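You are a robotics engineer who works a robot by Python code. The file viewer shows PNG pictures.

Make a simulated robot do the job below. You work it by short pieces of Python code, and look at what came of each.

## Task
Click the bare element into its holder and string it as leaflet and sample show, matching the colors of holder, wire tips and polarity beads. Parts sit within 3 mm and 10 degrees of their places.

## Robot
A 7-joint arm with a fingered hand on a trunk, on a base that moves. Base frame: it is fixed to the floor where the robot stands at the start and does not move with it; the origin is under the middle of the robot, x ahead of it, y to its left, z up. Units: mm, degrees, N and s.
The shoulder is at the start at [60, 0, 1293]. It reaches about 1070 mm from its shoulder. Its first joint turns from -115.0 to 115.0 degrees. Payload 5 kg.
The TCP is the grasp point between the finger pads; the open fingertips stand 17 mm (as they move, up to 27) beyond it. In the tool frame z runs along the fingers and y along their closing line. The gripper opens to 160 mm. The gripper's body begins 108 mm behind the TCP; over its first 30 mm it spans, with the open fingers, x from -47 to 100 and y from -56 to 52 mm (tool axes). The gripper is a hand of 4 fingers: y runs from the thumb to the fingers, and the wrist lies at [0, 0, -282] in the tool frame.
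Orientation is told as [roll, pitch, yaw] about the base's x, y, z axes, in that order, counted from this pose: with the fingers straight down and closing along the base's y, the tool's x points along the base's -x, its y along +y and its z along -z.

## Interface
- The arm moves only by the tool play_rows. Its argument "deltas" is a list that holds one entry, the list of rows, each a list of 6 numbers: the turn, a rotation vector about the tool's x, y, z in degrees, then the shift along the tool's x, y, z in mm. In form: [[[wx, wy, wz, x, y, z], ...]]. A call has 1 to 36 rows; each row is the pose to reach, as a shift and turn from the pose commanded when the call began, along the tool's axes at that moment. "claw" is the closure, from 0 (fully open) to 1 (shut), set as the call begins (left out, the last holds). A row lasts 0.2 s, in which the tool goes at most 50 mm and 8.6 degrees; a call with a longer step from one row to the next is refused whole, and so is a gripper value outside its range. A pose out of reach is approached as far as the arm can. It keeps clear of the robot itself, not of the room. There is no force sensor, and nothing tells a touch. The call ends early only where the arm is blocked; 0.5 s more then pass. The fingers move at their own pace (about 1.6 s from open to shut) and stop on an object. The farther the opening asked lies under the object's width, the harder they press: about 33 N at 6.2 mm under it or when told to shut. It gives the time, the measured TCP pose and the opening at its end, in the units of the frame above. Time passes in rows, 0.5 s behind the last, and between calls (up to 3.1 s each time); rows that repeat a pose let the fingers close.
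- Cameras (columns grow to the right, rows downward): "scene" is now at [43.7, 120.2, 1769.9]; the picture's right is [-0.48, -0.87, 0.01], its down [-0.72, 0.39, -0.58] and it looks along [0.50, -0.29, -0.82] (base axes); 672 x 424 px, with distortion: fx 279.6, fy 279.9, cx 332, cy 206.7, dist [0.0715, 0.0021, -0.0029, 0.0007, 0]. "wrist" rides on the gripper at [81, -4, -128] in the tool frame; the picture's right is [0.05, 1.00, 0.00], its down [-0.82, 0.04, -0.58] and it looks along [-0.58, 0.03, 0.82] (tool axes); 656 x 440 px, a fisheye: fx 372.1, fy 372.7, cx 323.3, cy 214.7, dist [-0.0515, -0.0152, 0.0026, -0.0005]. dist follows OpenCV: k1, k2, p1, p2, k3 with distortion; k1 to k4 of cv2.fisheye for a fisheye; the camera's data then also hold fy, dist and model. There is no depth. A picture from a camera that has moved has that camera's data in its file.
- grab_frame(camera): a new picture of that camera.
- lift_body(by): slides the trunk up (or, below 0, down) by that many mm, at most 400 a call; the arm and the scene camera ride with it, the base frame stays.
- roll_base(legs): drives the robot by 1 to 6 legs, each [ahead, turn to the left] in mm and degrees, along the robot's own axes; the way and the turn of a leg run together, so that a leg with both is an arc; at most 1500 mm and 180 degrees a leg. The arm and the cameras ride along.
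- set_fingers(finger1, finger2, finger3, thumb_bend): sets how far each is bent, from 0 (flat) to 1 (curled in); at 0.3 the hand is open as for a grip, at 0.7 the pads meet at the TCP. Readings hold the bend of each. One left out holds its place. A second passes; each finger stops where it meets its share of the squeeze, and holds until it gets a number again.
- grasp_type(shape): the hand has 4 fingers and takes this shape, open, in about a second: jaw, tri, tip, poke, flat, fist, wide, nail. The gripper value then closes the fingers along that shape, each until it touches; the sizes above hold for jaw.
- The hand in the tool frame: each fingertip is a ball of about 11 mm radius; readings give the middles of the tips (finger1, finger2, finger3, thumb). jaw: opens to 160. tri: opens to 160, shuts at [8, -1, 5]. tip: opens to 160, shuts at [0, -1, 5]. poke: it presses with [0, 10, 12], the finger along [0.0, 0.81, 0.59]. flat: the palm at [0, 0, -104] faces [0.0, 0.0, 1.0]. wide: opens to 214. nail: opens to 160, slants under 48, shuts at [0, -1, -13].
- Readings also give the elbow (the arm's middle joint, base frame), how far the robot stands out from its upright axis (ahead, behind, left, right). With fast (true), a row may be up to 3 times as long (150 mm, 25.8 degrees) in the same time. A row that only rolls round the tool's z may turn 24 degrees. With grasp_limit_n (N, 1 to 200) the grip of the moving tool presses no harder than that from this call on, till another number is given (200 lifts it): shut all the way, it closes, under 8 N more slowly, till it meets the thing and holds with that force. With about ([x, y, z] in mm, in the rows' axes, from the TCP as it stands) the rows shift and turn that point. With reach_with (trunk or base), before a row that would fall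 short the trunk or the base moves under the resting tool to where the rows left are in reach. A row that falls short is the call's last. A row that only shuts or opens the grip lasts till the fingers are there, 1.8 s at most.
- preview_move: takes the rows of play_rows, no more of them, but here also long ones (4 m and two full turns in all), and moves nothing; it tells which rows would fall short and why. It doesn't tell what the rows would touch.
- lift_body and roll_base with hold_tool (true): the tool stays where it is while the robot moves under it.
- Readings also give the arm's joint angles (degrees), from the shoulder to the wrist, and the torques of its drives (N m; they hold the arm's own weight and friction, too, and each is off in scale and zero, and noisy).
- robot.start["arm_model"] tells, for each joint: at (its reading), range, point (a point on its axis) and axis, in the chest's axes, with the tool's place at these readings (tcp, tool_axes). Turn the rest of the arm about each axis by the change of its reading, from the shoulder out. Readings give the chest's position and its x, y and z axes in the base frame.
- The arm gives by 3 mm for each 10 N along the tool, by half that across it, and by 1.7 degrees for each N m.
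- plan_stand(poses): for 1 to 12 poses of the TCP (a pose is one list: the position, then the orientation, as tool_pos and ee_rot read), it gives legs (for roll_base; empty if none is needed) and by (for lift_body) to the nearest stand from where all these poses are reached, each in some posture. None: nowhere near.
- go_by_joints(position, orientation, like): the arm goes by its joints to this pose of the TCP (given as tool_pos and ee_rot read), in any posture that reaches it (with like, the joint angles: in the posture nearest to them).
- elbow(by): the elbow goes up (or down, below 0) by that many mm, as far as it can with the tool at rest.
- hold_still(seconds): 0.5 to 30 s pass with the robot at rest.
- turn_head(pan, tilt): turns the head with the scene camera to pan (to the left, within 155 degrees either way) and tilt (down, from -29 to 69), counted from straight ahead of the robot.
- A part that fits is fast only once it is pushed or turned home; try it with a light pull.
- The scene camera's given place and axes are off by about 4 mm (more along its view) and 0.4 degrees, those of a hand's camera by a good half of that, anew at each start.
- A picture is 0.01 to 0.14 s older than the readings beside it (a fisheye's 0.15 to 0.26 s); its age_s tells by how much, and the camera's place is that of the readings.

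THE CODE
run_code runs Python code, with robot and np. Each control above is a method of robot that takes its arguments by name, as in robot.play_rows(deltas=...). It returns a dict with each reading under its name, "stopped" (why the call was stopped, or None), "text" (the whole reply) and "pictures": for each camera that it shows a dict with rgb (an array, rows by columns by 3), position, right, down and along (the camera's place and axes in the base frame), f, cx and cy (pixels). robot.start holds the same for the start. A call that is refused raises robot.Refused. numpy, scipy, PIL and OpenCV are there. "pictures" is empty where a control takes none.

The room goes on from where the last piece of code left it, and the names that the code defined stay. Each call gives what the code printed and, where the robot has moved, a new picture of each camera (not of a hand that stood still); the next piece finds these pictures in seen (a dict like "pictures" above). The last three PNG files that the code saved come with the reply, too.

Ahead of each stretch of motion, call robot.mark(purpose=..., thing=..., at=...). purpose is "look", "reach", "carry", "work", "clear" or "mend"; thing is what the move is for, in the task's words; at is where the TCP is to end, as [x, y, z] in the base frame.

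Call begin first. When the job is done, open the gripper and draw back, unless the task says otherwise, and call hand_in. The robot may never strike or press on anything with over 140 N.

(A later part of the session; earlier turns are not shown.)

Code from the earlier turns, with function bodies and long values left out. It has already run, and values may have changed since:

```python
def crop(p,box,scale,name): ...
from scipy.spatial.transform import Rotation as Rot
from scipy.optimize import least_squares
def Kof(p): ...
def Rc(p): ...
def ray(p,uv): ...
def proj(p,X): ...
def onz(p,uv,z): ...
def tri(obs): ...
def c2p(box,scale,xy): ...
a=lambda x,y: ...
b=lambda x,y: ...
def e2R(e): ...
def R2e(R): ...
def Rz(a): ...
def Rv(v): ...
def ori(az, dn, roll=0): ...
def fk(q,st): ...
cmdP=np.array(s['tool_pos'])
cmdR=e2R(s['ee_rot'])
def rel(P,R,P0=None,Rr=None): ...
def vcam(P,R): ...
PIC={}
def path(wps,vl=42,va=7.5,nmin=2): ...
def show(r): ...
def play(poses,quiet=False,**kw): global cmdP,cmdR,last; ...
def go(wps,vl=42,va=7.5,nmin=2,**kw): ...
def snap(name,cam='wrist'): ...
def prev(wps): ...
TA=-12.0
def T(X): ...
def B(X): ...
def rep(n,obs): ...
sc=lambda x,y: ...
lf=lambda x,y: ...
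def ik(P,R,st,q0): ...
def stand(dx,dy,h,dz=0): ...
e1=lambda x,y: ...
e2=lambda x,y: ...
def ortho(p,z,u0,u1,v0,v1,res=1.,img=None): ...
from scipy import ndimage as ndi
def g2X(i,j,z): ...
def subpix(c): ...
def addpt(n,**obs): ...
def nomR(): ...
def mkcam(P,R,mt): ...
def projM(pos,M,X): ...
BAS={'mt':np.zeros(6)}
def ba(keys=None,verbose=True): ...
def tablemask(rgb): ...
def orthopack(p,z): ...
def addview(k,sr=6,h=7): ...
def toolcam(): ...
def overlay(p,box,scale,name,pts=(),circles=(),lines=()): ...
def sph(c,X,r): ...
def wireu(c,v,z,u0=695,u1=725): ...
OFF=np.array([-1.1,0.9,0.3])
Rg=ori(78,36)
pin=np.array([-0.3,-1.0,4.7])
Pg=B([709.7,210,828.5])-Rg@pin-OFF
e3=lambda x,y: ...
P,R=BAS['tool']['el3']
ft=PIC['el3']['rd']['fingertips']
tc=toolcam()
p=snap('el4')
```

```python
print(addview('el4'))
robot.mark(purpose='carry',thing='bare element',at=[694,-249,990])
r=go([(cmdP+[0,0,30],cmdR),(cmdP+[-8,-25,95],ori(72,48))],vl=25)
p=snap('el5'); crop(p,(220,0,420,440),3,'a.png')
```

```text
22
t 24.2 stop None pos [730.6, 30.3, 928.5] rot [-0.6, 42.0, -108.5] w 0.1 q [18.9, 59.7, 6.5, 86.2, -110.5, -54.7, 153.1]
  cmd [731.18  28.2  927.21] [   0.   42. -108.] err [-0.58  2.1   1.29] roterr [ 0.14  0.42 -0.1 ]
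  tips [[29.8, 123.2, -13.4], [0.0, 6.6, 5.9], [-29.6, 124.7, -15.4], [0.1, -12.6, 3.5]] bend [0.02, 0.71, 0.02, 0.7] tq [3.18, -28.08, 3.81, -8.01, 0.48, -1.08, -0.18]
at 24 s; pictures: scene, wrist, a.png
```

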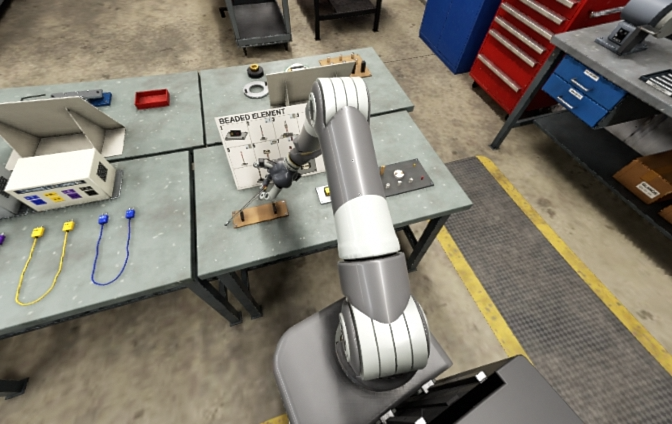

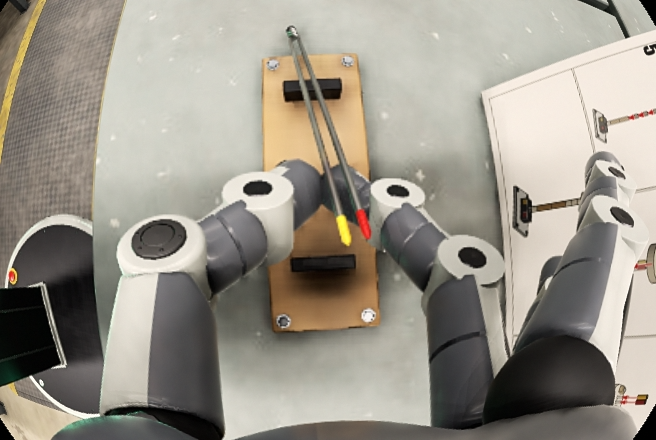

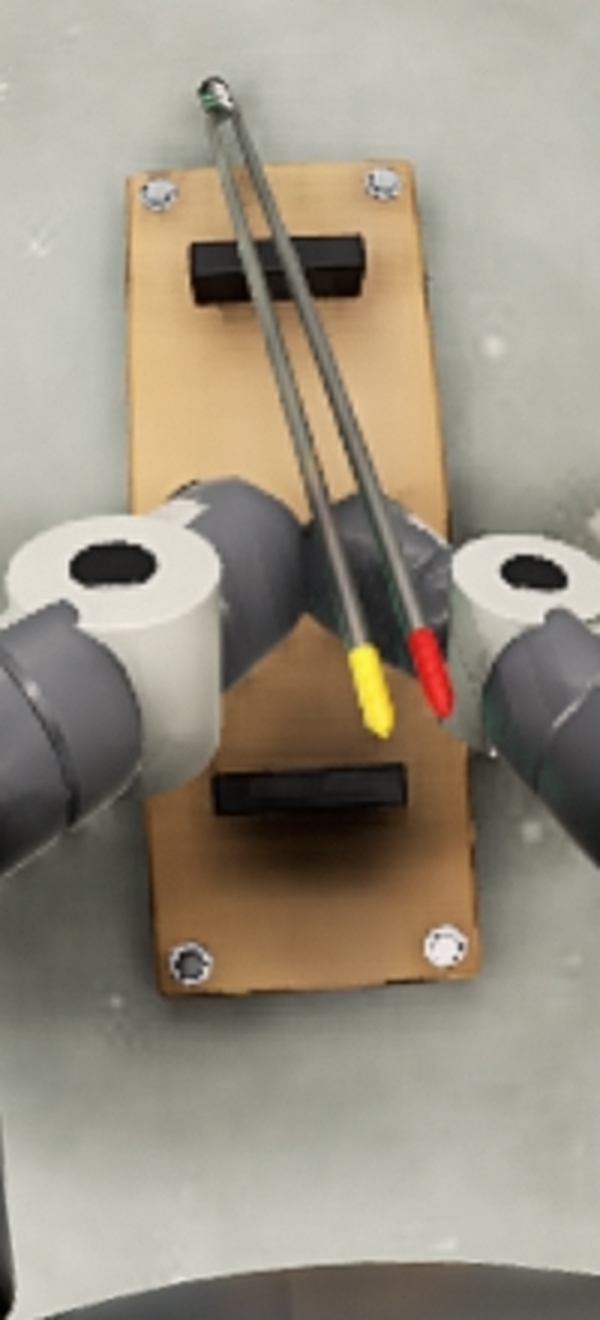

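```python
print(addview('el5')); snap('sc5','scene')
e5=lambda x,y:c2p((220,0),3,(x,y))
addpt('bsFL',el5=e5(383,183),el4=e5(477,153));addpt('bsNL',el5=e5(158,193),el4=e5(171,136));addpt('bsFR',el5=e5(445,946));addpt('bsNR',el5=e5(189,963),el4=e5(68,1250))
ba()
c=BAS['cam']['el5']; P5,R5=BAS['tool']['el5']
ball=onz(c,e5(214,93),804); print('ball',T(ball))
dy,dr=ray(c,e5(384,739)),ray(c,e5(446,718)); print('dist by spacing',7/np.linalg.norm(dy-dr))
dm=(dy+dr)/np.linalg.norm(dy+dr)
for t in range(90,140,10):
    X=c['position']+t*dm; print(t,T(X),np.linalg.norm(X-ball),R5.T@(X-P5))
print('finger',T(P5+R5@np.array([0,6.6,5.9])),'thumb',T(P5+R5@np.array([0,-12.6,3.5])))
crop(PIC['sc5'],(215,155,315,235),11,'a.png'); crop(c,(260,10,400,260),5,'b.png')
P4,R4=BAS['tool']['el4']; print([T(P4+R4@np.array(f)) for f in PIC['el4']['rd']['fingertips']])
for v in (130,180,240,260): print(v,[(float(x),float(w)) for x,w in wireu(BAS['cam']['el4'],v,828.7)])
```

```text
35
mount [ 0.52 -0.09  0.29 -0.24 -0.12  0.05] +- [0.78 0.47 0.56 0.08 0.06 0.05] zt 799.73 +- 0.8
el2 [ 0.02 -0.15  0.63  0.02 -0.04 -0.14] n 42 med 0.1 tool-cmd [-0.5   0.72  1.2 ] [0.05 0.29 0.03]
el1 [ 0.88 -0.48  0.1   0.01  0.04  0.04] n 52 med 0.11 tool-cmd [-0.82  0.79  0.39] [-0.15  0.28 -0.04]
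tray1 [-0.28  0.48  0.41  0.02 -0.02  0.02] n 28 med 0.13 tool-cmd [-0.59  2.18  0.72] [ 0.14 -0.09 -0.1 ]
sample [-0.23 -0.44  0.69  0.01  0.04 -0.05] n 32 med 0.1 tool-cmd [-2.23 -0.72  0.12] [-0.12  0.18 -0.11]
leaf [ 0.03  0.5  -0.23  0.05  0.03  0.08] n 20 med 0.21 tool-cmd [-1.38  1.09  0.23] [ 0.07  0.08 -0.08]
w0 [ 0.14 -0.03 -0.08 -0.   -0.    0.07] n 11 med 0.15 tool-cmd [ 0.56  0.65 -0.1 ] [0.06 0.02 0.06]
el3 [ 0.2   0.04 -0.43  0.05 -0.04 -0.02] n 31 med 0.11 tool-cmd [-1.29  1.85 -0.24] [0.34 0.02 0.11]
el4 [-0.6  -0.11 -0.89  0.01  0.03 -0.01] n 27 med 0.09 tool-cmd [-1.52  1.91 -0.58] [0.13 0.13 0.18]
el5 [-0.15  0.19 -0.2  -0.01 -0.03  0.04] n 36 med 0.1 tool-cmd [-0.15  1.91  1.23] [ 0.19  0.4  -0.01]
ball [711.22 330.19 829.1 ] [0.9  1.9  1.84] 0.4
bsFL [741.98 314.18 808.73] [0.86 1.29 1.52] 0.5
bsNL [679.99 314.68 808.67] [0.66 1.3  1.46] 0.2
bsFR [740.83 112.21 808.88] [0.55 0.53 1.35] 0.4
bsNR [678.75 112.47 808.71] [0.48 0.5  1.14] 0.4
ytip0 [706.45  84.96 827.84] [0.54 0.53 1.77] 0.3
rtip0 [713.37  85.02 827.88] [0.55 0.53 1.78] 0.0
ystart0 [706.19  97.06 830.06] [0.54 0.52 1.75] 0.0
rstart0 [713.49  97.07 829.1 ] [0.57 0.53 1.83] 0.3
post [688.54 157.62 827.68] [0.52 0.58 1.37] 0.6
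leafTR [1004.08 -134.9  1064.66] [1.26 0.84 0.93] 0.2
ssNR [ 913.86 -299.51  814.83] [1.94 0.78 2.27] 0.3
tsFR [ 801.22 -538.09  808.84] [1.21 1.17 1.64] 0.3
ball [696.45 351.85 804.  ]
dist by spacing 119.46510296515139
90 [714.37 160.1  987.85] 266.25050774549493 [ 24.52   7.32 -57.98]
100 [715.63 160.43 977.94] 259.35314127921805 [ 18.22   8.61 -50.32]
110 [716.88 160.75 968.02] 252.66335489750438 [ 11.92   9.9  -42.67]
120 [718.14 161.07 958.1 ] 246.19807051381704 [  5.63  11.2  -35.01]
130 [719.39 161.4  948.19] 239.97543403730018 [ -0.67  12.49 -27.35]
finger [715.74 184.68 924.  ] thumb [696.49 185.09 925.93]
[array([822.41, 221.11, 858.97]), array([721.25, 212.61, 828.01]), array([822.38, 187.46, 809.26]), array([693.96, 210.66, 829.43])]
130 [(707.2, 1.0), (708.5, 1.1), (715.4, 2.3)]
180 [(706.6, 2.1), (713.5, 2.8)]
240 [(705.1, 2.2), (712.2, 1.9)]
260 [(704.6, 2.5), (711.7, 2.3)]
at 24 s; pictures: a.png, b.png
```

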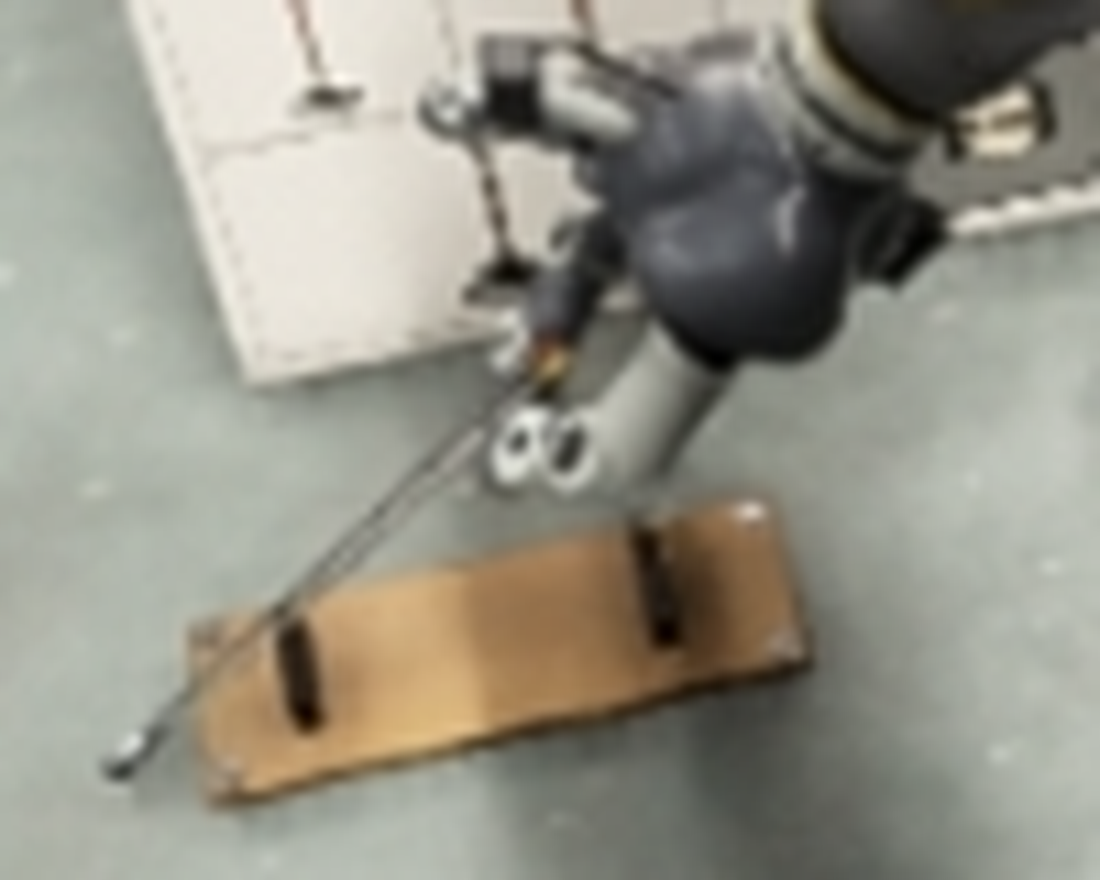

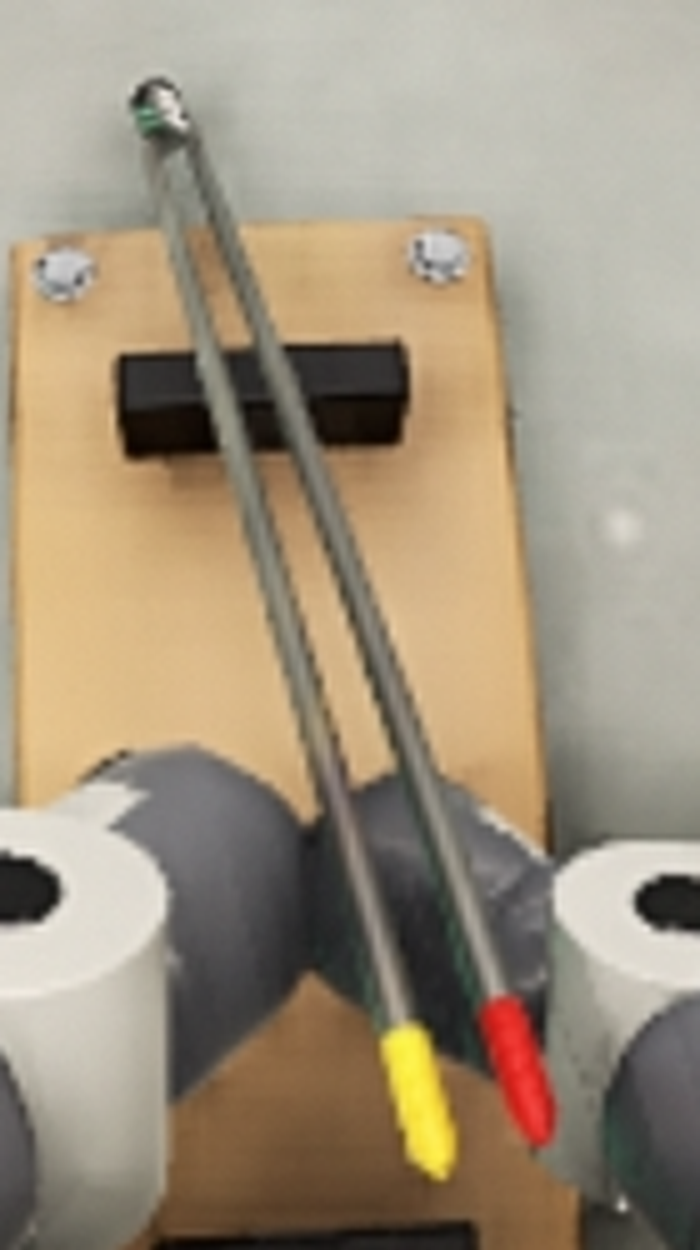

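```python
OFF=np.array([-1.0,1.7,0.3]); f2=np.array([0,6.6,5.9])
def tcp_for(Xt,R,pt): return B(Xt)-R@np.array(pt)-OFF
Rm=ori(74,52); Pe=tcp_for([707,181,818.5],Rm,f2)
robot.mark(purpose='mend',thing='bare element',at=[float(x) for x in Pe])
r=go([(tcp_for([713,172,893],ori(73,50),f2),ori(73,50)),(tcp_for([708,178,852],Rm,f2),Rm)],vl=9)
p=snap('el6'); crop(p,(220,0,420,440),3,'a.png')
```

```text
t 27.0 stop None pos [721.2, 24.6, 857.2] rot [-0.3, 38.0, -106.3] w 0.1 q [16.1, 66.6, 3.7, 82.4, -111.2, -51.6, 149.4]
  cmd [723.19  23.54 856.35] [   0.   38. -106.] err [-1.99  1.06  0.85] roterr [ 0.07  0.23 -0.12]
  tips [[29.5, 93.8, 4.8], [0.2, 4.7, 5.3], [-29.7, 95.2, 4.2], [0.0, -10.1, 3.5]] bend [0.27, 0.72, 0.27, 0.71] tq [2.39, -28.31, 3.49, -8.02, 0.44, -1.11, -0.13]
at 27 s; pictures: scene, wrist, a.png
```

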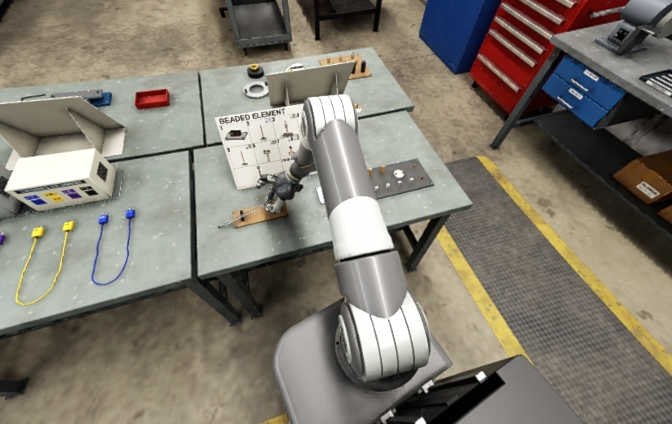

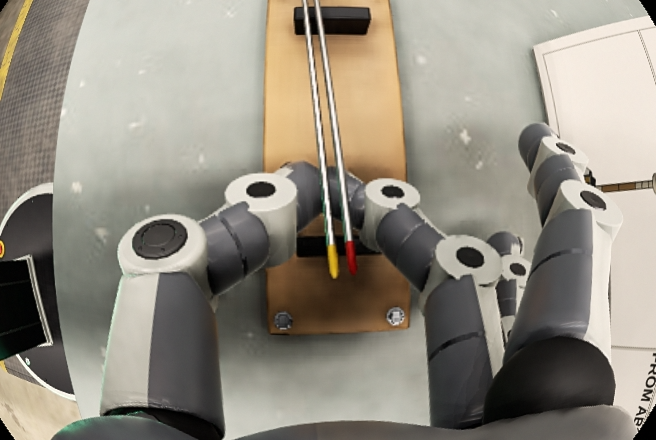

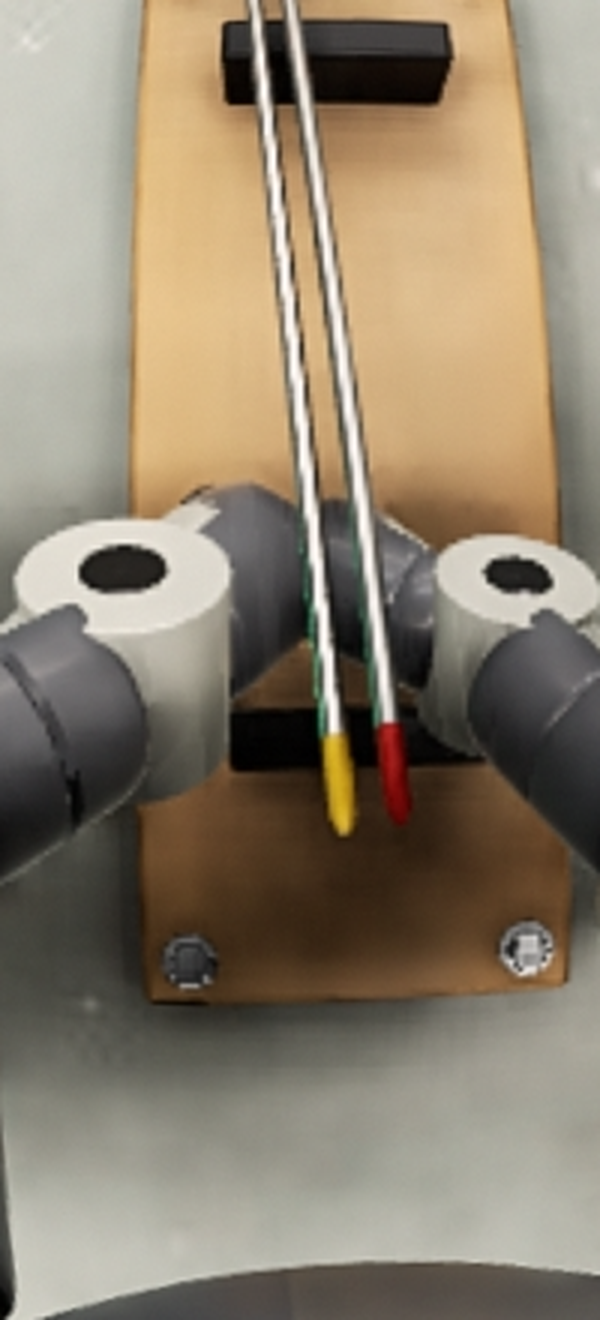

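```python
r=robot.hold_still(seconds=0.5); last=r; show(r)
print(addview('el6')); e6=lambda x,y:c2p((220,0),3,(x,y))
addpt('bsFR',el6=e6(526,949));addpt('bsNR',el6=e6(190,961)); ba(verbose=False)
c=BAS['cam']['el6']; P6,R6=BAS['tool']['el6']
dy,dr=ray(c,e6(343,836)),ray(c,e6(401,824)); D=7/np.linalg.norm(dy-dr); print(D,T(c['position']+D*dy),T(c['position']+D*dr))
print('on post',T(onz(c,e6(258,40),829)),T(onz(c,e6(296,40),829)))
print('post L',[T(onz(c,e6(*q),827.5)) for q in [(221,22),(449,22),(222,55),(453,55)]])
c4=BAS['cam']['el4']; print('post R',[T(onz(c4,e6(*q),827.5)) for q in [(125,957),(461,968),(126,1024),(460,1033)]])
print([T(P6+R6@np.array(f)) for f in PIC['el6']['rd']['fingertips']])
for k,uv in [('el2',e2(488,1030)),('el1',e1(986,897))]: print(k,[T(onz(BAS['cam'][k],uv,z)) for z in (804,806,808)])
snap('sc6','scene'); crop(PIC['sc6'],(205,155,315,235),10,'a.png')
```

```text
t 27.5 stop None pos [721.5, 24.2, 856.8] rot [-0.4, 37.9, -106.2] w 0.1 q [16.1, 66.6, 3.7, 82.3, -111.2, -51.6, 149.5]
  cmd [723.19  23.54 856.35] [   0.   38. -106.] err [-1.69  0.66  0.45] roterr [-0.01  0.33  0.05]
  tips [[29.5, 93.8, 4.8], [0.1, 4.7, 6.1], [-29.7, 95.2, 4.2], [0.0, -10.1, 3.5]] bend [0.27, 0.72, 0.27, 0.7] tq [2.8, -29.0, 3.09, -7.56, 0.41, -1.0, -0.12]
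14
mount [ 0.64 -0.11  0.35 -0.23 -0.13  0.05] +- [0.76 0.47 0.54 0.08 0.06 0.05] zt 799.79 +- 0.77
132.39835982285433 [703.53 143.92 876.47] [710.42 145.11 876.88]
on post [695.85 281.81 829.  ] [702.95 281.6  829.  ]
post L [array([688.85, 287.69, 827.5 ]), array([732.6 , 287.71, 827.5 ]), array([689.07, 279.46, 827.5 ]), array([732.63, 279.42, 827.5 ])]
post R [array([688.17, 157.76, 827.5 ]), array([731.7 , 157.84, 827.5 ]), array([688.69, 148.93, 827.5 ]), array([731.74, 149.19, 827.5 ])]
[array([796.42, 193.94, 871.43]), array([705.83, 177.59, 853.44]), array([794.28, 146.94, 835.47]), array([690.98, 177.38, 854.81])]
el2 [array([750.51, 104.31, 804.  ]), array([750.11, 104.31, 806.  ]), array([749.71, 104.31, 808.  ])]
el1 [array([750.32, 103.78, 804.  ]), array([749.51, 103.49, 806.  ]), array([748.69, 103.21, 808.  ])]
at 27 s; pictures: scene, wrist, a.png
```

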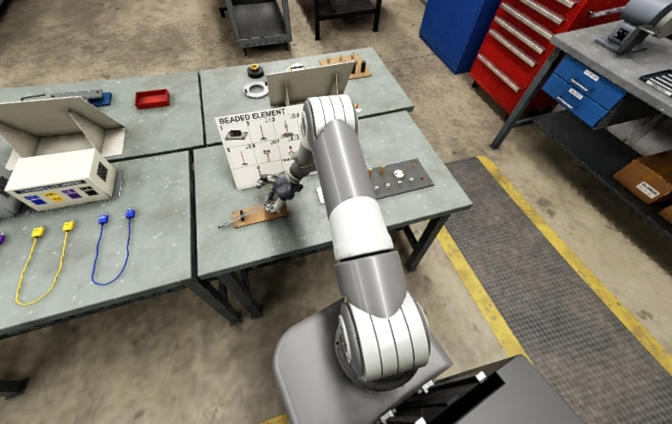

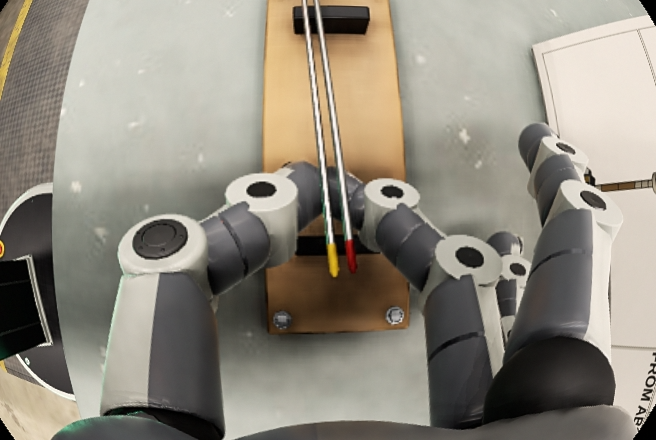

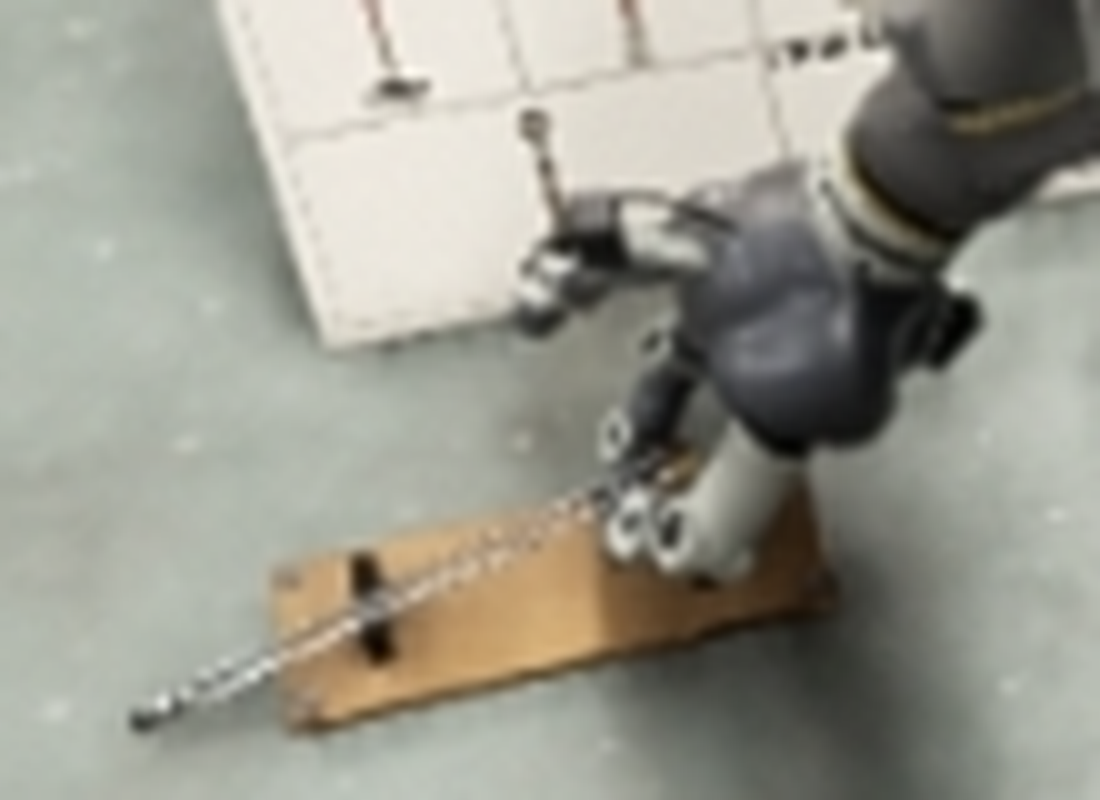

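```python
r=robot.set_fingers(finger1=0.0,finger3=0.0); last=r; show(r)
ft=r['fingertips']; f2=np.array(ft[1])
Pe=tcp_for([705,183,817],Rm,f2); print([T(Pe+OFF+Rm@np.array(f)) for f in ft])
if min((Pe+Rm@np.array(f))[2] for f in ft)>813:
    r=go([(Pe,Rm)],vl=7)
p=snap('el7'); crop(p,(220,0,420,440),3,'a.png')
```

```text
t 28.7 stop None pos [721.5, 24.3, 856.9] rot [-0.4, 37.9, -106.2] w 119.7 q [16.1, 66.6, 3.7, 82.3, -111.2, -51.6, 149.5]
  cmd [723.19  23.54 856.35] [   0.   38. -106.] err [-1.69  0.76  0.55] roterr [-0.01  0.33  0.05]
  tips [[30.0, 119.9, -10.7], [0.1, 4.7, 6.1], [-29.5, 120.1, -12.9], [0.0, -10.1, 3.5]] bend [0.06, 0.72, 0.05, 0.7] tq [3.05, -28.38, 3.1, -7.31, 0.36, -1.1, -0.03]
[array([820.84, 188.15, 848.65]), array([705., 183., 817.]), array([817.68, 140.01, 813.75]), array([690.12, 182.36, 818.99])]
t 30.5 stop None pos [723.3, 28.8, 827.4] rot [-0.4, 38.2, -106.1] w 127.3 q [16.3, 70.7, 4.5, 79.4, -111.5, -50.3, 148.2]
  cmd [723.07  28.33 821.45] [   0.   38. -106.] err [0.23 0.47 5.95] roterr [0.28 0.25 0.15]
  tips [[29.4, 127.2, -16.7], [0.1, 4.7, 6.1], [-30.2, 125.2, -16.4], [0.0, -10.1, 3.5]] bend [0.0, 0.72, 0.01, 0.71] tq [2.02, -22.63, 2.43, -5.93, -0.04, 0.31, -0.26]
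at 31 s; pictures: scene, wrist, a.png
```

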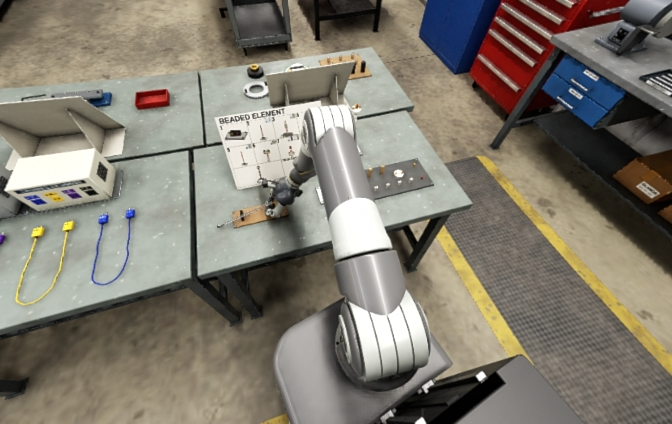

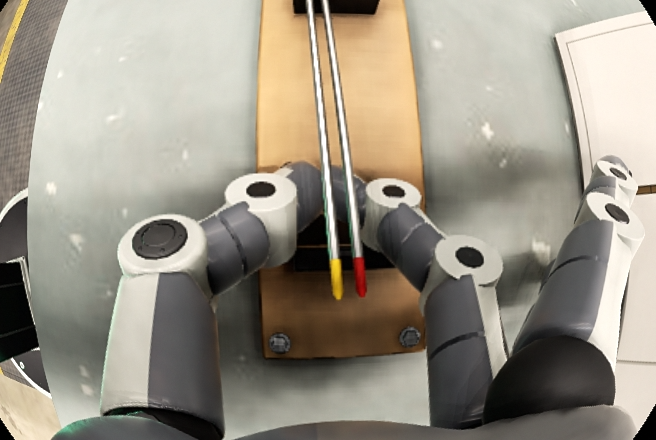

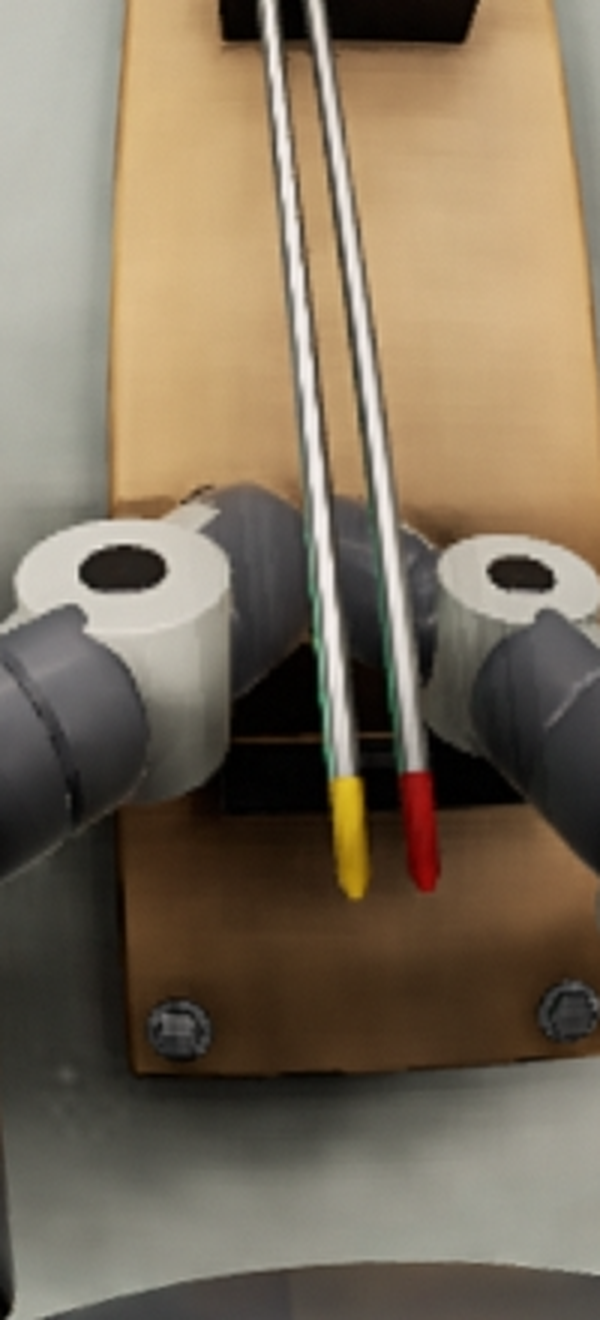

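```python
print(addview('el7')); addpt('bsFR',el7=e6(569,1010));addpt('bsNR',el7=e6(179,1028))
r=go([(cmdP+[0,0,12],cmdR)],vl=10,claw=0.62,grasp_limit_n=200)
p=snap('el8'); print(addview('el8')); crop(p,(220,0,420,440),3,'a.png'); snap('sc8','scene'); crop(PIC['sc8'],(205,155,315,235),10,'b.png')
```

```text
18
t 31.6 stop None pos [722.2, 30.8, 833.6] rot [-0.2, 37.9, -106.3] w 62.7 q [16.0, 69.4, 4.3, 80.6, -111.3, -50.2, 148.3]
  cmd [723.07  28.33 833.45] [   0.   38. -106.] err [-0.87  2.47  0.15] roterr [-0.05  0.18 -0.18]
  tips [[30.0, 122.3, -11.4], [0.0, 40.2, 5.7], [-29.2, 124.4, -14.4], [0.4, -45.9, 3.8]] bend [0.03, 0.55, 0.01, 0.53] tq [3.77, -29.02, 3.9, -7.58, 0.48, -1.22, -0.14]
19
at 32 s; pictures: scene, wrist, a.png, b.png
```

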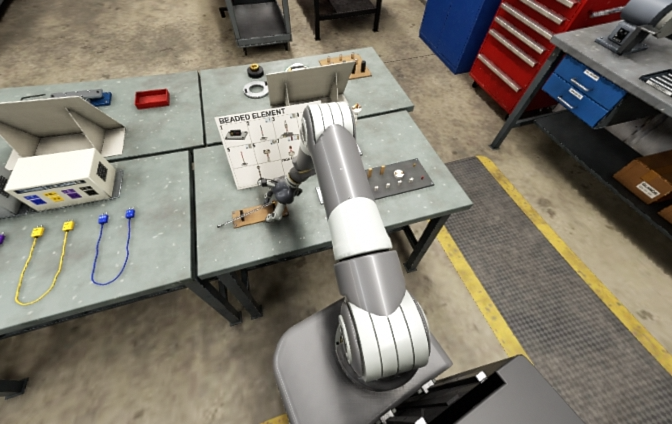

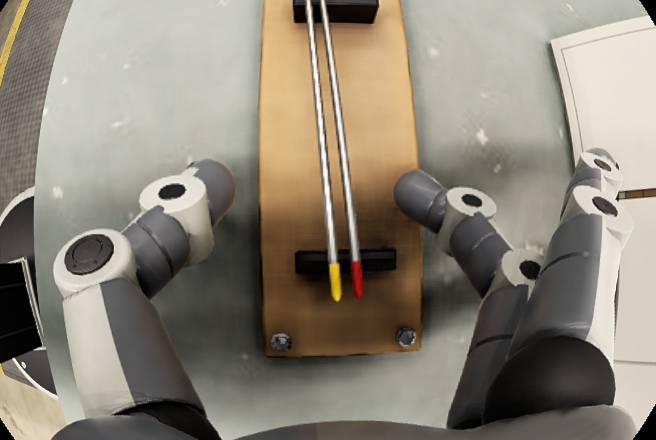

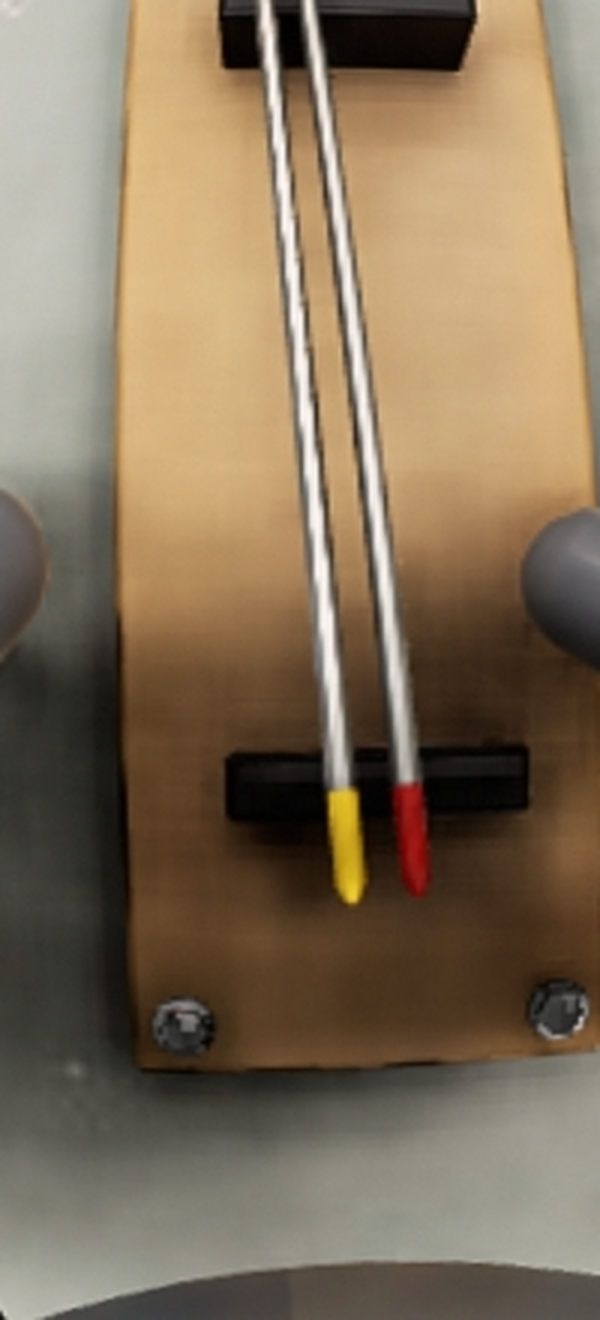

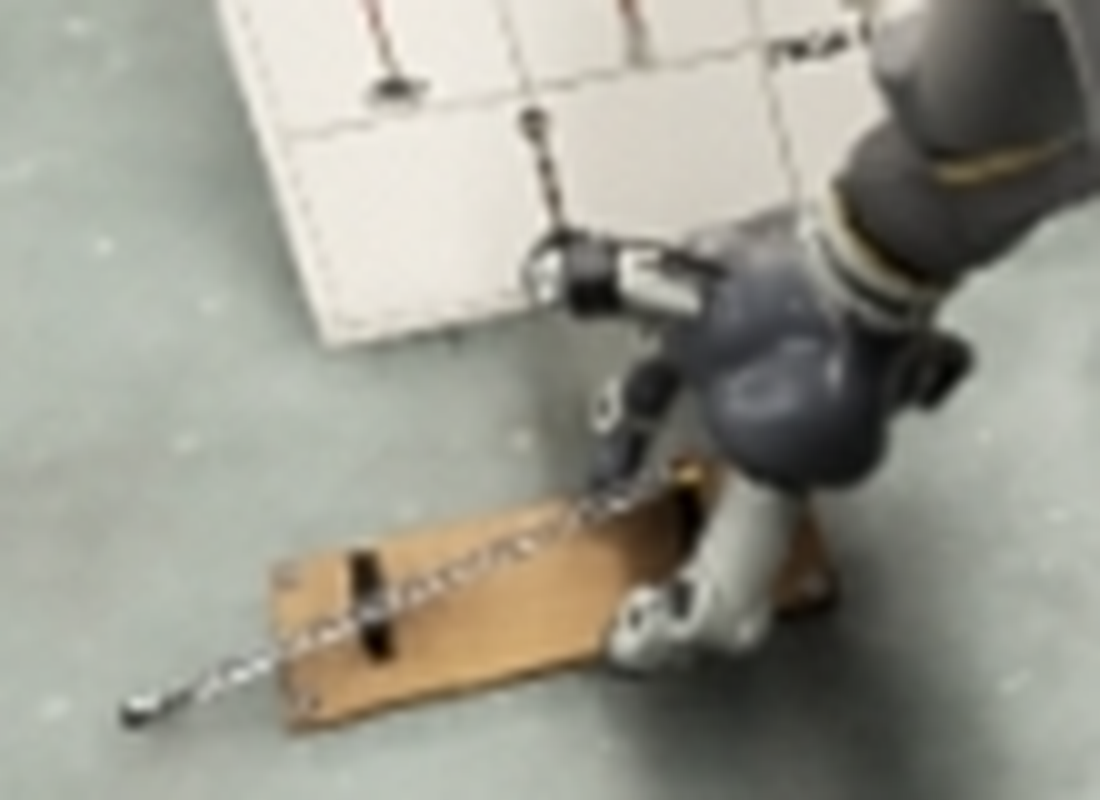

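```python
addpt('bsFR',el8=e6(558,1008));addpt('bsNR',el8=e6(184,1025)); ba(verbose=False)
for k,y,r_,y2,r2 in [('el7',(353,899),(426,891),(346,778),(416,772)),('el8',(350,904),(417,897),(343,790),(408,784))]:
    c=BAS['cam'][k]
    for q1,q2 in ((y,r_),(y2,r2)):
        dy,dr=ray(c,e6(*q1)),ray(c,e6(*q2)); D=7/np.linalg.norm(dy-dr); print(k,round(D,1),T(c['position']+D*dy),T(c['position']+D*dr))
    print(k,BAS['tool'][k][0]-PIC[k]['cmdP'])
c=BAS['cam']['el8']; print('on post',T(onz(c,e6(266,10),830)),T(onz(c,e6(308,10),830)))
S8=PIC['sc8']; s8=lambda x,y:c2p((205,155),10,(x,y))
off=proj(S8,BAS['X']['bsNR'])-np.array(s8(815,585)); print(off, proj(S8,BAS['X']['bsNL'])-np.array(s8(305,702)))
print('ball',T(onz(S8,np.array(s8(135,712))+off,804)))
```

```text
mount [ 0.51 -0.18  0.4  -0.23 -0.13  0.04] +- [0.74 0.46 0.53 0.07 0.05 0.05] zt 799.58 +- 0.73
el7 107.0 [702.69 144.91 871.72] [709.65 145.45 872.28]
el7 111.4 [702.71 156.15 865.89] [709.67 156.51 866.5 ]
el7 [-0.53  0.55  5.43]
el8 116.7 [702.74 144.71 870.06] [709.7 145.2 870.6]
el8 119.9 [702.66 156.28 865.18] [709.62 156.69 865.75]
el8 [-0.24  2.44  1.05]
on post [697.03 277.68 830.  ] [703.92 277.51 830.  ]
[-0.35  1.27] [-0.28  1.35]
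ball [697.81 379.07 804.  ]
at 32 s; pictures: none, as the robot has not moved
```

```python
tc=toolcam()
def onx(uv,x):
    d=ray(tc,uv); return (tc['position']+d*(x-tc['position'][0])/d[0]).round(1)
print('gap64 finger',onx((476,202),11),onx((534,270),12),'thumb',onx((182,190),15),onx((97,250),17))
print('gap31 finger',onx((441,194),11),onx((508,264),12),'thumb',onx((218,189),15),onx((123,243),17))
print('gap0 finger',onx((397,190),11),onx((470,258),12),'thumb',onx((257,188),15),onx((160,237),17))
tipsC=np.array([706.2,145,870.5]);ballC=np.array([696.5,379.5,803.6]); e_=(ballC-tipsC)/np.linalg.norm(ballC-tipsC)
def elpose(v,dl,tipsC=tipsC,e_=e_):
    f_=np.cross(e_,[0,0,1.]);f_/=np.linalg.norm(f_); n_=np.cross(f_,e_)
    C=tipsC+e_*(v-tipsC[1])/e_[1]; z=np.cos(np.radians(dl))*f_-np.sin(np.radians(dl))*n_; x=-e_
    Rt_=np.c_[x,np.cross(z,x),z]; C=C+3.5*np.sin(np.radians(dl))*n_+3.5*(1-np.cos(np.radians(dl)))*f_
    return B(C-Rt_@np.array([0,0,5.])),Rz(TA)@Rt_
for v,dl in [(195,35),(205,40),(205,45),(195,40)]:
    P,R=elpose(v,dl); print(v,dl,T(P),R2e(R))
    for x in (-30,0,30):
        print('   ',x,[(T(P+R@np.array([x,y,z]))-[0,0,r_]).round().tolist() for y,z,r_ in [(22,6,11),(39,-6,12),(56,-37,14)]])
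P,R=elpose(200,40)
def follow(wps,st,q):
    global cmdP,cmdR
    out=[]
    for P_,R_ in path(wps):
        q,e=ik(P_,R_,st,q); out.append(np.r_[q,e])
    return np.array(out)
up=cmdP+[0,0,90]
for mid in (ori(0,70,35),ori(0,70,-120)):
    o=follow([(up,cmdR),((up+P-80*R[:,2])/2+[0,0,30],mid),(P-80*R[:,2],R),(P,R)],last,np.array(last['joint angles'])); print(o[::4].round(),o[-1].round())
print(Rot.from_matrix(cmdR.T@R).as_rotvec(degrees=True), Rot.from_matrix(ori(-12,40).T@R).as_rotvec(degrees=True))
```

```text
gap64 finger [ 11.   58.5 -15.4] [ 12.   66.1 -54.8] thumb [ 15.  -49.9 -22. ] [ 17.  -66.3 -58.4]
gap31 finger [ 11.   44.8 -11.1] [ 12.   57.  -51.7] thumb [ 15.  -36.7 -20.7] [ 17.  -58.5 -54.3]
gap0 finger [ 11.   27.4 -10. ] [ 12.   44.  -48.8] thumb [ 15.  -23.2 -19.3] [ 17.  -47.4 -50.5]
195 35 [700.62 196.19 860.92] [-55.    15.91  80.37]
    -30 [[692.0, 219.0, 821.0], [672.0, 216.0, 813.0], [637.0, 216.0, 815.0]]
    0 [[693.0, 190.0, 829.0], [674.0, 187.0, 822.0], [639.0, 187.0, 823.0]]
    30 [[694.0, 161.0, 838.0], [675.0, 158.0, 830.0], [640.0, 158.0, 831.0]]
205 40 [700.65 206.37 858.64] [-50.    15.91  80.37]
    -30 [[690.0, 229.0, 819.0], [670.0, 227.0, 813.0], [635.0, 227.0, 818.0]]
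    0 [[691.0, 200.0, 828.0], [671.0, 198.0, 822.0], [637.0, 198.0, 826.0]]
    30 [[693.0, 171.0, 836.0], [672.0, 169.0, 830.0], [638.0, 170.0, 834.0]]
205 45 [701.14 206.54 859.16] [-45.    15.91  80.37]
    -30 [[689.0, 229.0, 821.0], [668.0, 228.0, 816.0], [634.0, 229.0, 824.0]]
    0 [[690.0, 201.0, 829.0], [670.0, 199.0, 825.0], [636.0, 200.0, 832.0]]
    30 [[691.0, 172.0, 837.0], [671.0, 170.0, 833.0], [637.0, 171.0, 840.0]]
195 40 [701.06 196.37 861.49] [-50.    15.91  80.37]
    -30 [[691.0, 219.0, 822.0], [671.0, 217.0, 816.0], [636.0, 217.0, 821.0]]
    0 [[692.0, 190.0, 831.0], [672.0, 188.0, 824.0], [637.0, 188.0, 829.0]]
    30 [[693.0, 161.0, 839.0], [673.0, 159.0, 833.0], [638.0, 160.0, 837.0]]
[[  16.   68.    4.   81. -112.  -51.  150.    0.]
 [  10.   54.   -1.   92. -113.  -47.  165.    0.]
 [ -10.   49.  -18.  105.  -90.  -36.  172.   31.]
 [  29.   54.   39.  101.  -63.   32.  119.    0.]
 [  16.   47.   26.  105.  -62.   24.  159.    0.]
 [ -21.   44.  -15.  114.  -14.   -4.  172.    0.]
 [ -37.   50.  -22.  121.   37.  -29.  172.    0.]
 [ -24.   62.   -6.  110.   58.  -50.  171.    0.]] [-23.  64.  -6. 108.  58. -49. 170.   0.]
[[  16.   68.    4.   81. -112.  -51.  150.    0.]
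 [   9.   53.    0.   93. -118.  -45.  148.    0.]
 [  -5.   45.   -6.  103. -130.  -25.  133.    0.]
 [ -22.   45.  -17.  109. -144.   -9.  125.    0.]
 [ -40.   49.  -30.  113. -154.   -0.  116.    0.]
 [ -53.   56.  -40.  116. -164.    5.  105.    0.]
 [ -61.   62.  -45.  118. -164.   11.   83.    0.]
 [ -65.   67.  -46.  120. -164.   17.   57.    0.]
 [ -66.   71.  -45.  120. -164.   24.   29.    0.]] [ -56.   79.  -43.  108. -164.   25.   26.    0.]
[-60.69  57.45 127.14] [-6.15  6.65 76.13]
at 32 s; pictures: none, as the robot has not moved
```

```python
def ikq3(P,R,st,q3,q0):
    def f(x):
        q=np.r_[x[:2],q3,x[2:]]; p,Rr,_=fk(q,st); return np.r_[(p+np.array([23,0,-5])-P),300*Rot.from_matrix(Rr@R.T).as_rotvec()]
    o=least_squares(f,np.r_[q0[:2],q0[3:]]); return np.r_[o.x[:2],q3,o.x[2:]],np.linalg.norm(o.fun)
def mani(P,R,st,q0,q3s=(-60,-40,-20,0,20,40,60)):
    for q3 in q3s:
        q,e=ikq3(np.array(P,float),R,st,q3,np.array(q0,float)); print('    ',q.round(),round(e),fk(q,st)[2][3].round())
Pe,Re=elpose(200,35)
print('grasp');mani(Pe,Re,last,[-23,64,0,108,58,-49,170])
print('pregrasp');mani(Pe-60*Re[:,2]+[0,0,10],Re,last,[-23,64,0,108,58,-49,170],(-20,0,20))
for st in [(0,0,0),(150,-20,-15)]:
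    print('stand',st)
    print('holder');mani([694,-249,1000],ori(-102,0),stand(*st),[0,80,0,70,90,-100,20],(-30,0,30,60))
    print('thread');mani([694,-249,1070],ori(-102,58),stand(*st),[0,50,0,100,140,-50,-20],(-30,0,30,60))
    print('bead1');mani([612,-424,820],ori(-102,58),stand(*st),[0,70,0,100,140,-30,-20],(-30,0,30,60))
    print('yellow');mani([645,-655,820],ori(-102,58),stand(*st),[30,70,0,70,140,-30,-20],(-30,0,30,60))
```

```text
grasp
     [ -73.  101.  -60.  109. -196.   26.  445.] 0 [ 200.  350. 1190.]
     [-55.  80. -40. 109.  40. -33. 213.] 0 [ 301.  304. 1326.]
     [-37.  69. -20. 109.  53. -48. 188.] 0 [ 370.  213. 1390.]
     [-18.  66.   0. 109.  57. -62. 174.] 0 [ 413.  111. 1408.]
     [  2.  69.  20. 109.  57. -75. 162.] 0 [ 436.    3. 1390.]
     [ 20.  80.  40. 109.  54. -89. 148.] 0 [ 432. -111. 1326.]
     [ 107.  187.   60.  109.  123. -285.  173.] 0 [114.  56. 906.]
pregrasp
     [-42.  62. -20. 119.  56. -50. 189.] 0 [ 337.  228. 1437.]
     [-22.  59.   0. 119.  61. -64. 177.] 0 [ 387.  131. 1454.]
     [ -2.  62.  20. 119.  62. -79. 167.] 0 [ 419.   26. 1437.]
stand (0, 0, 0)
holder
     [ -17.   90.  -30.   55.  163. -103.   77.] 0 [ 436.   93. 1261.]
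     [  -2.   86.    0.   55.  144. -123.   94.] 0 [ 449.   16. 1283.]
     [  12.   90.   30.   55.  189. -209.  168.] 0 [ 443.  -63. 1261.]
     [  17.  104.   60.   38.  124. -180.  125.] 29 [ 425.  -73. 1179.]
thread
     [-10.  52. -30.  79. 186. -63.  26.] 0 [ 385.   35. 1505.]
     [  9.  48.   0.  79. 162. -71.  44.] 0 [ 371.  -50. 1522.]
     [ 28.  52.  30.  79. 145. -85.  59.] 0 [ 358. -135. 1505.]
     [  43.   65.   60.   79.  131. -107.   75.] 0 [ 346. -220. 1439.]
bead1
     [  7.  77. -30.  75. 182. -33.  11.] 0 [ 440.  -68. 1346.]
     [ 26.  72.   0.  75. 135. -44.  44.] 0 [ 401. -169. 1374.]
     [ 46.  77.  30.  75. 111. -66.  59.] 0 [ 344. -261. 1346.]
     [ 61.  93.  60.  75.  93. -92.  64.] 0 [ 277. -320. 1256.]
yellow
     [ 38. 102. -30.  12. 195. -61.   1.] 24 [ 342. -244. 1181.]
     [ 41. 101.   0.  12. 162. -62.   5.] 24 [ 342. -244. 1181.]
     [ 44. 102.  30.  12. 131. -65.   8.] 24 [ 342. -244. 1181.]
     [ 46. 104.  60.  12. 102. -69.  10.] 24 [ 342. -244. 1181.]
stand (150, -20, -15)
holder
     [-46.  79. -30.  92. 159. -88.  89.] 0 [ 549.  148. 1335.]
     [ -22.   72.    0.   92.  147. -117.  114.] 0 [ 587.   10. 1373.]
     [   3.   79.   30.   92.  186. -192.  180.] 0 [ 583. -133. 1335.]
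     [  29.   80.   60.  104.  156. -180.  156.] 131 [ 509. -276. 1342.]
thread
     [-32.  34. -30. 113. 169. -48.  34.] 0 [ 450.   18. 1593.]
     [ -7.  31.   0. 113. 151. -57.  53.] 0 [ 438.  -66. 1606.]
     [ 18.  34.  30. 113. 139. -70.  67.] 0 [ 427. -151. 1593.]
     [ 39.  49.  60. 113. 131. -94.  84.] 0 [ 414. -263. 1532.]
bead1
     [-11.  68. -30. 106. 147.  -8.  34.] 0 [ 579.  -80. 1404.]
     [ 16.  62.   0. 106. 100. -35.  77.] 0 [ 518. -218. 1441.]
     [ 42.  68.  30. 106.  92. -64.  80.] 0 [ 427. -337. 1404.]
     [  66.   93.   60.  107.   86. -103.   80.] 0 [ 300. -411. 1254.]
yellow
     [ 14.  80. -30.  68. 185. -25. -13.] 0 [ 536. -242. 1330.]
     [ 32.  75.   0.  68. 130. -35.  25.] 0 [ 471. -315. 1356.]
     [ 49.  80.  30.  69. 104. -55.  37.] 0 [ 394. -375. 1330.]
     [ 63.  93.  60.  69.  85. -78.  39.] 0 [ 321. -405. 1250.]
at 32 s; pictures: none, as the robot has not moved
```

```python
Pe,Re=elpose(200,35); Ppre=Pe-55*Re[:,2]+[0,0,8]-OFF
robot.mark(purpose='mend',thing='bare element, to grip it anew across its flat side',at=[float(x) for x in Pe])
r=go([(cmdP+[0,0,95],ori(70,50))],vl=30,quiet=True)
r=robot.grasp_type(shape='jaw'); last=r
wps=[(B([680,190,950]),ori(15,42,22)),(Ppre,Re)]
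ps=path(wps); print(len(ps))
pr=robot.preview_move(deltas=[[[float(x) for x in rel(P,R)] for P,R in ps]]); print(pr['text'])
hand=[[x,y,z] for x in(-30,0,30) for y,z in [(25,6),(45,-11),(57,-52)]]+[[0,-28,4],[0,-58,-54],[100,0,-120]]
print([round(min((P+R@np.array(h))[2] for h in hand)-13) for P,R in ps])
if 'every row is in reach' in pr['text']:
    r=play(ps,claw=0.81)
    p=snap('el9'); print(addview('el9')); crop(p,(180,0,480,440),3,'a.png')
```

```text
22
every row is in reach
fingertips at the last pose, as now bent (base frame): [[628.0, 25.0, 831.0], [635.0, 54.0, 824.0], [638.0, 82.0, 815.0], [742.0, 76.0, 964.0]]
[893, 896, 900, 902, 904, 906, 906, 907, 907, 906, 905, 903, 900, 896, 892, 885, 878, 870, 863, 855, 850, 847]
t 38.9 stop None pos [685.3, 66.7, 900.0] rot [-54.8, 16.1, 80.6] w 30.4 q [4.2, 64.5, 25.7, 118.2, 61.3, -83.4, 163.8]
  cmd [684.96  65.54 897.54] [-55.    15.91  80.37] err [0.34 1.16 2.46] roterr [-0.16  0.22  0.18]
  tips [[30.0, 25.0, 6.1], [-0.2, 25.6, 6.8], [-29.9, 24.8, 6.2], [0.4, -27.6, 4.2]] bend [0.63, 0.63, 0.63, 0.62] tq [2.51, -22.84, 6.57, -3.27, -0.77, -2.02, -0.22]
13
at 39 s; pictures: scene, wrist, a.png
```

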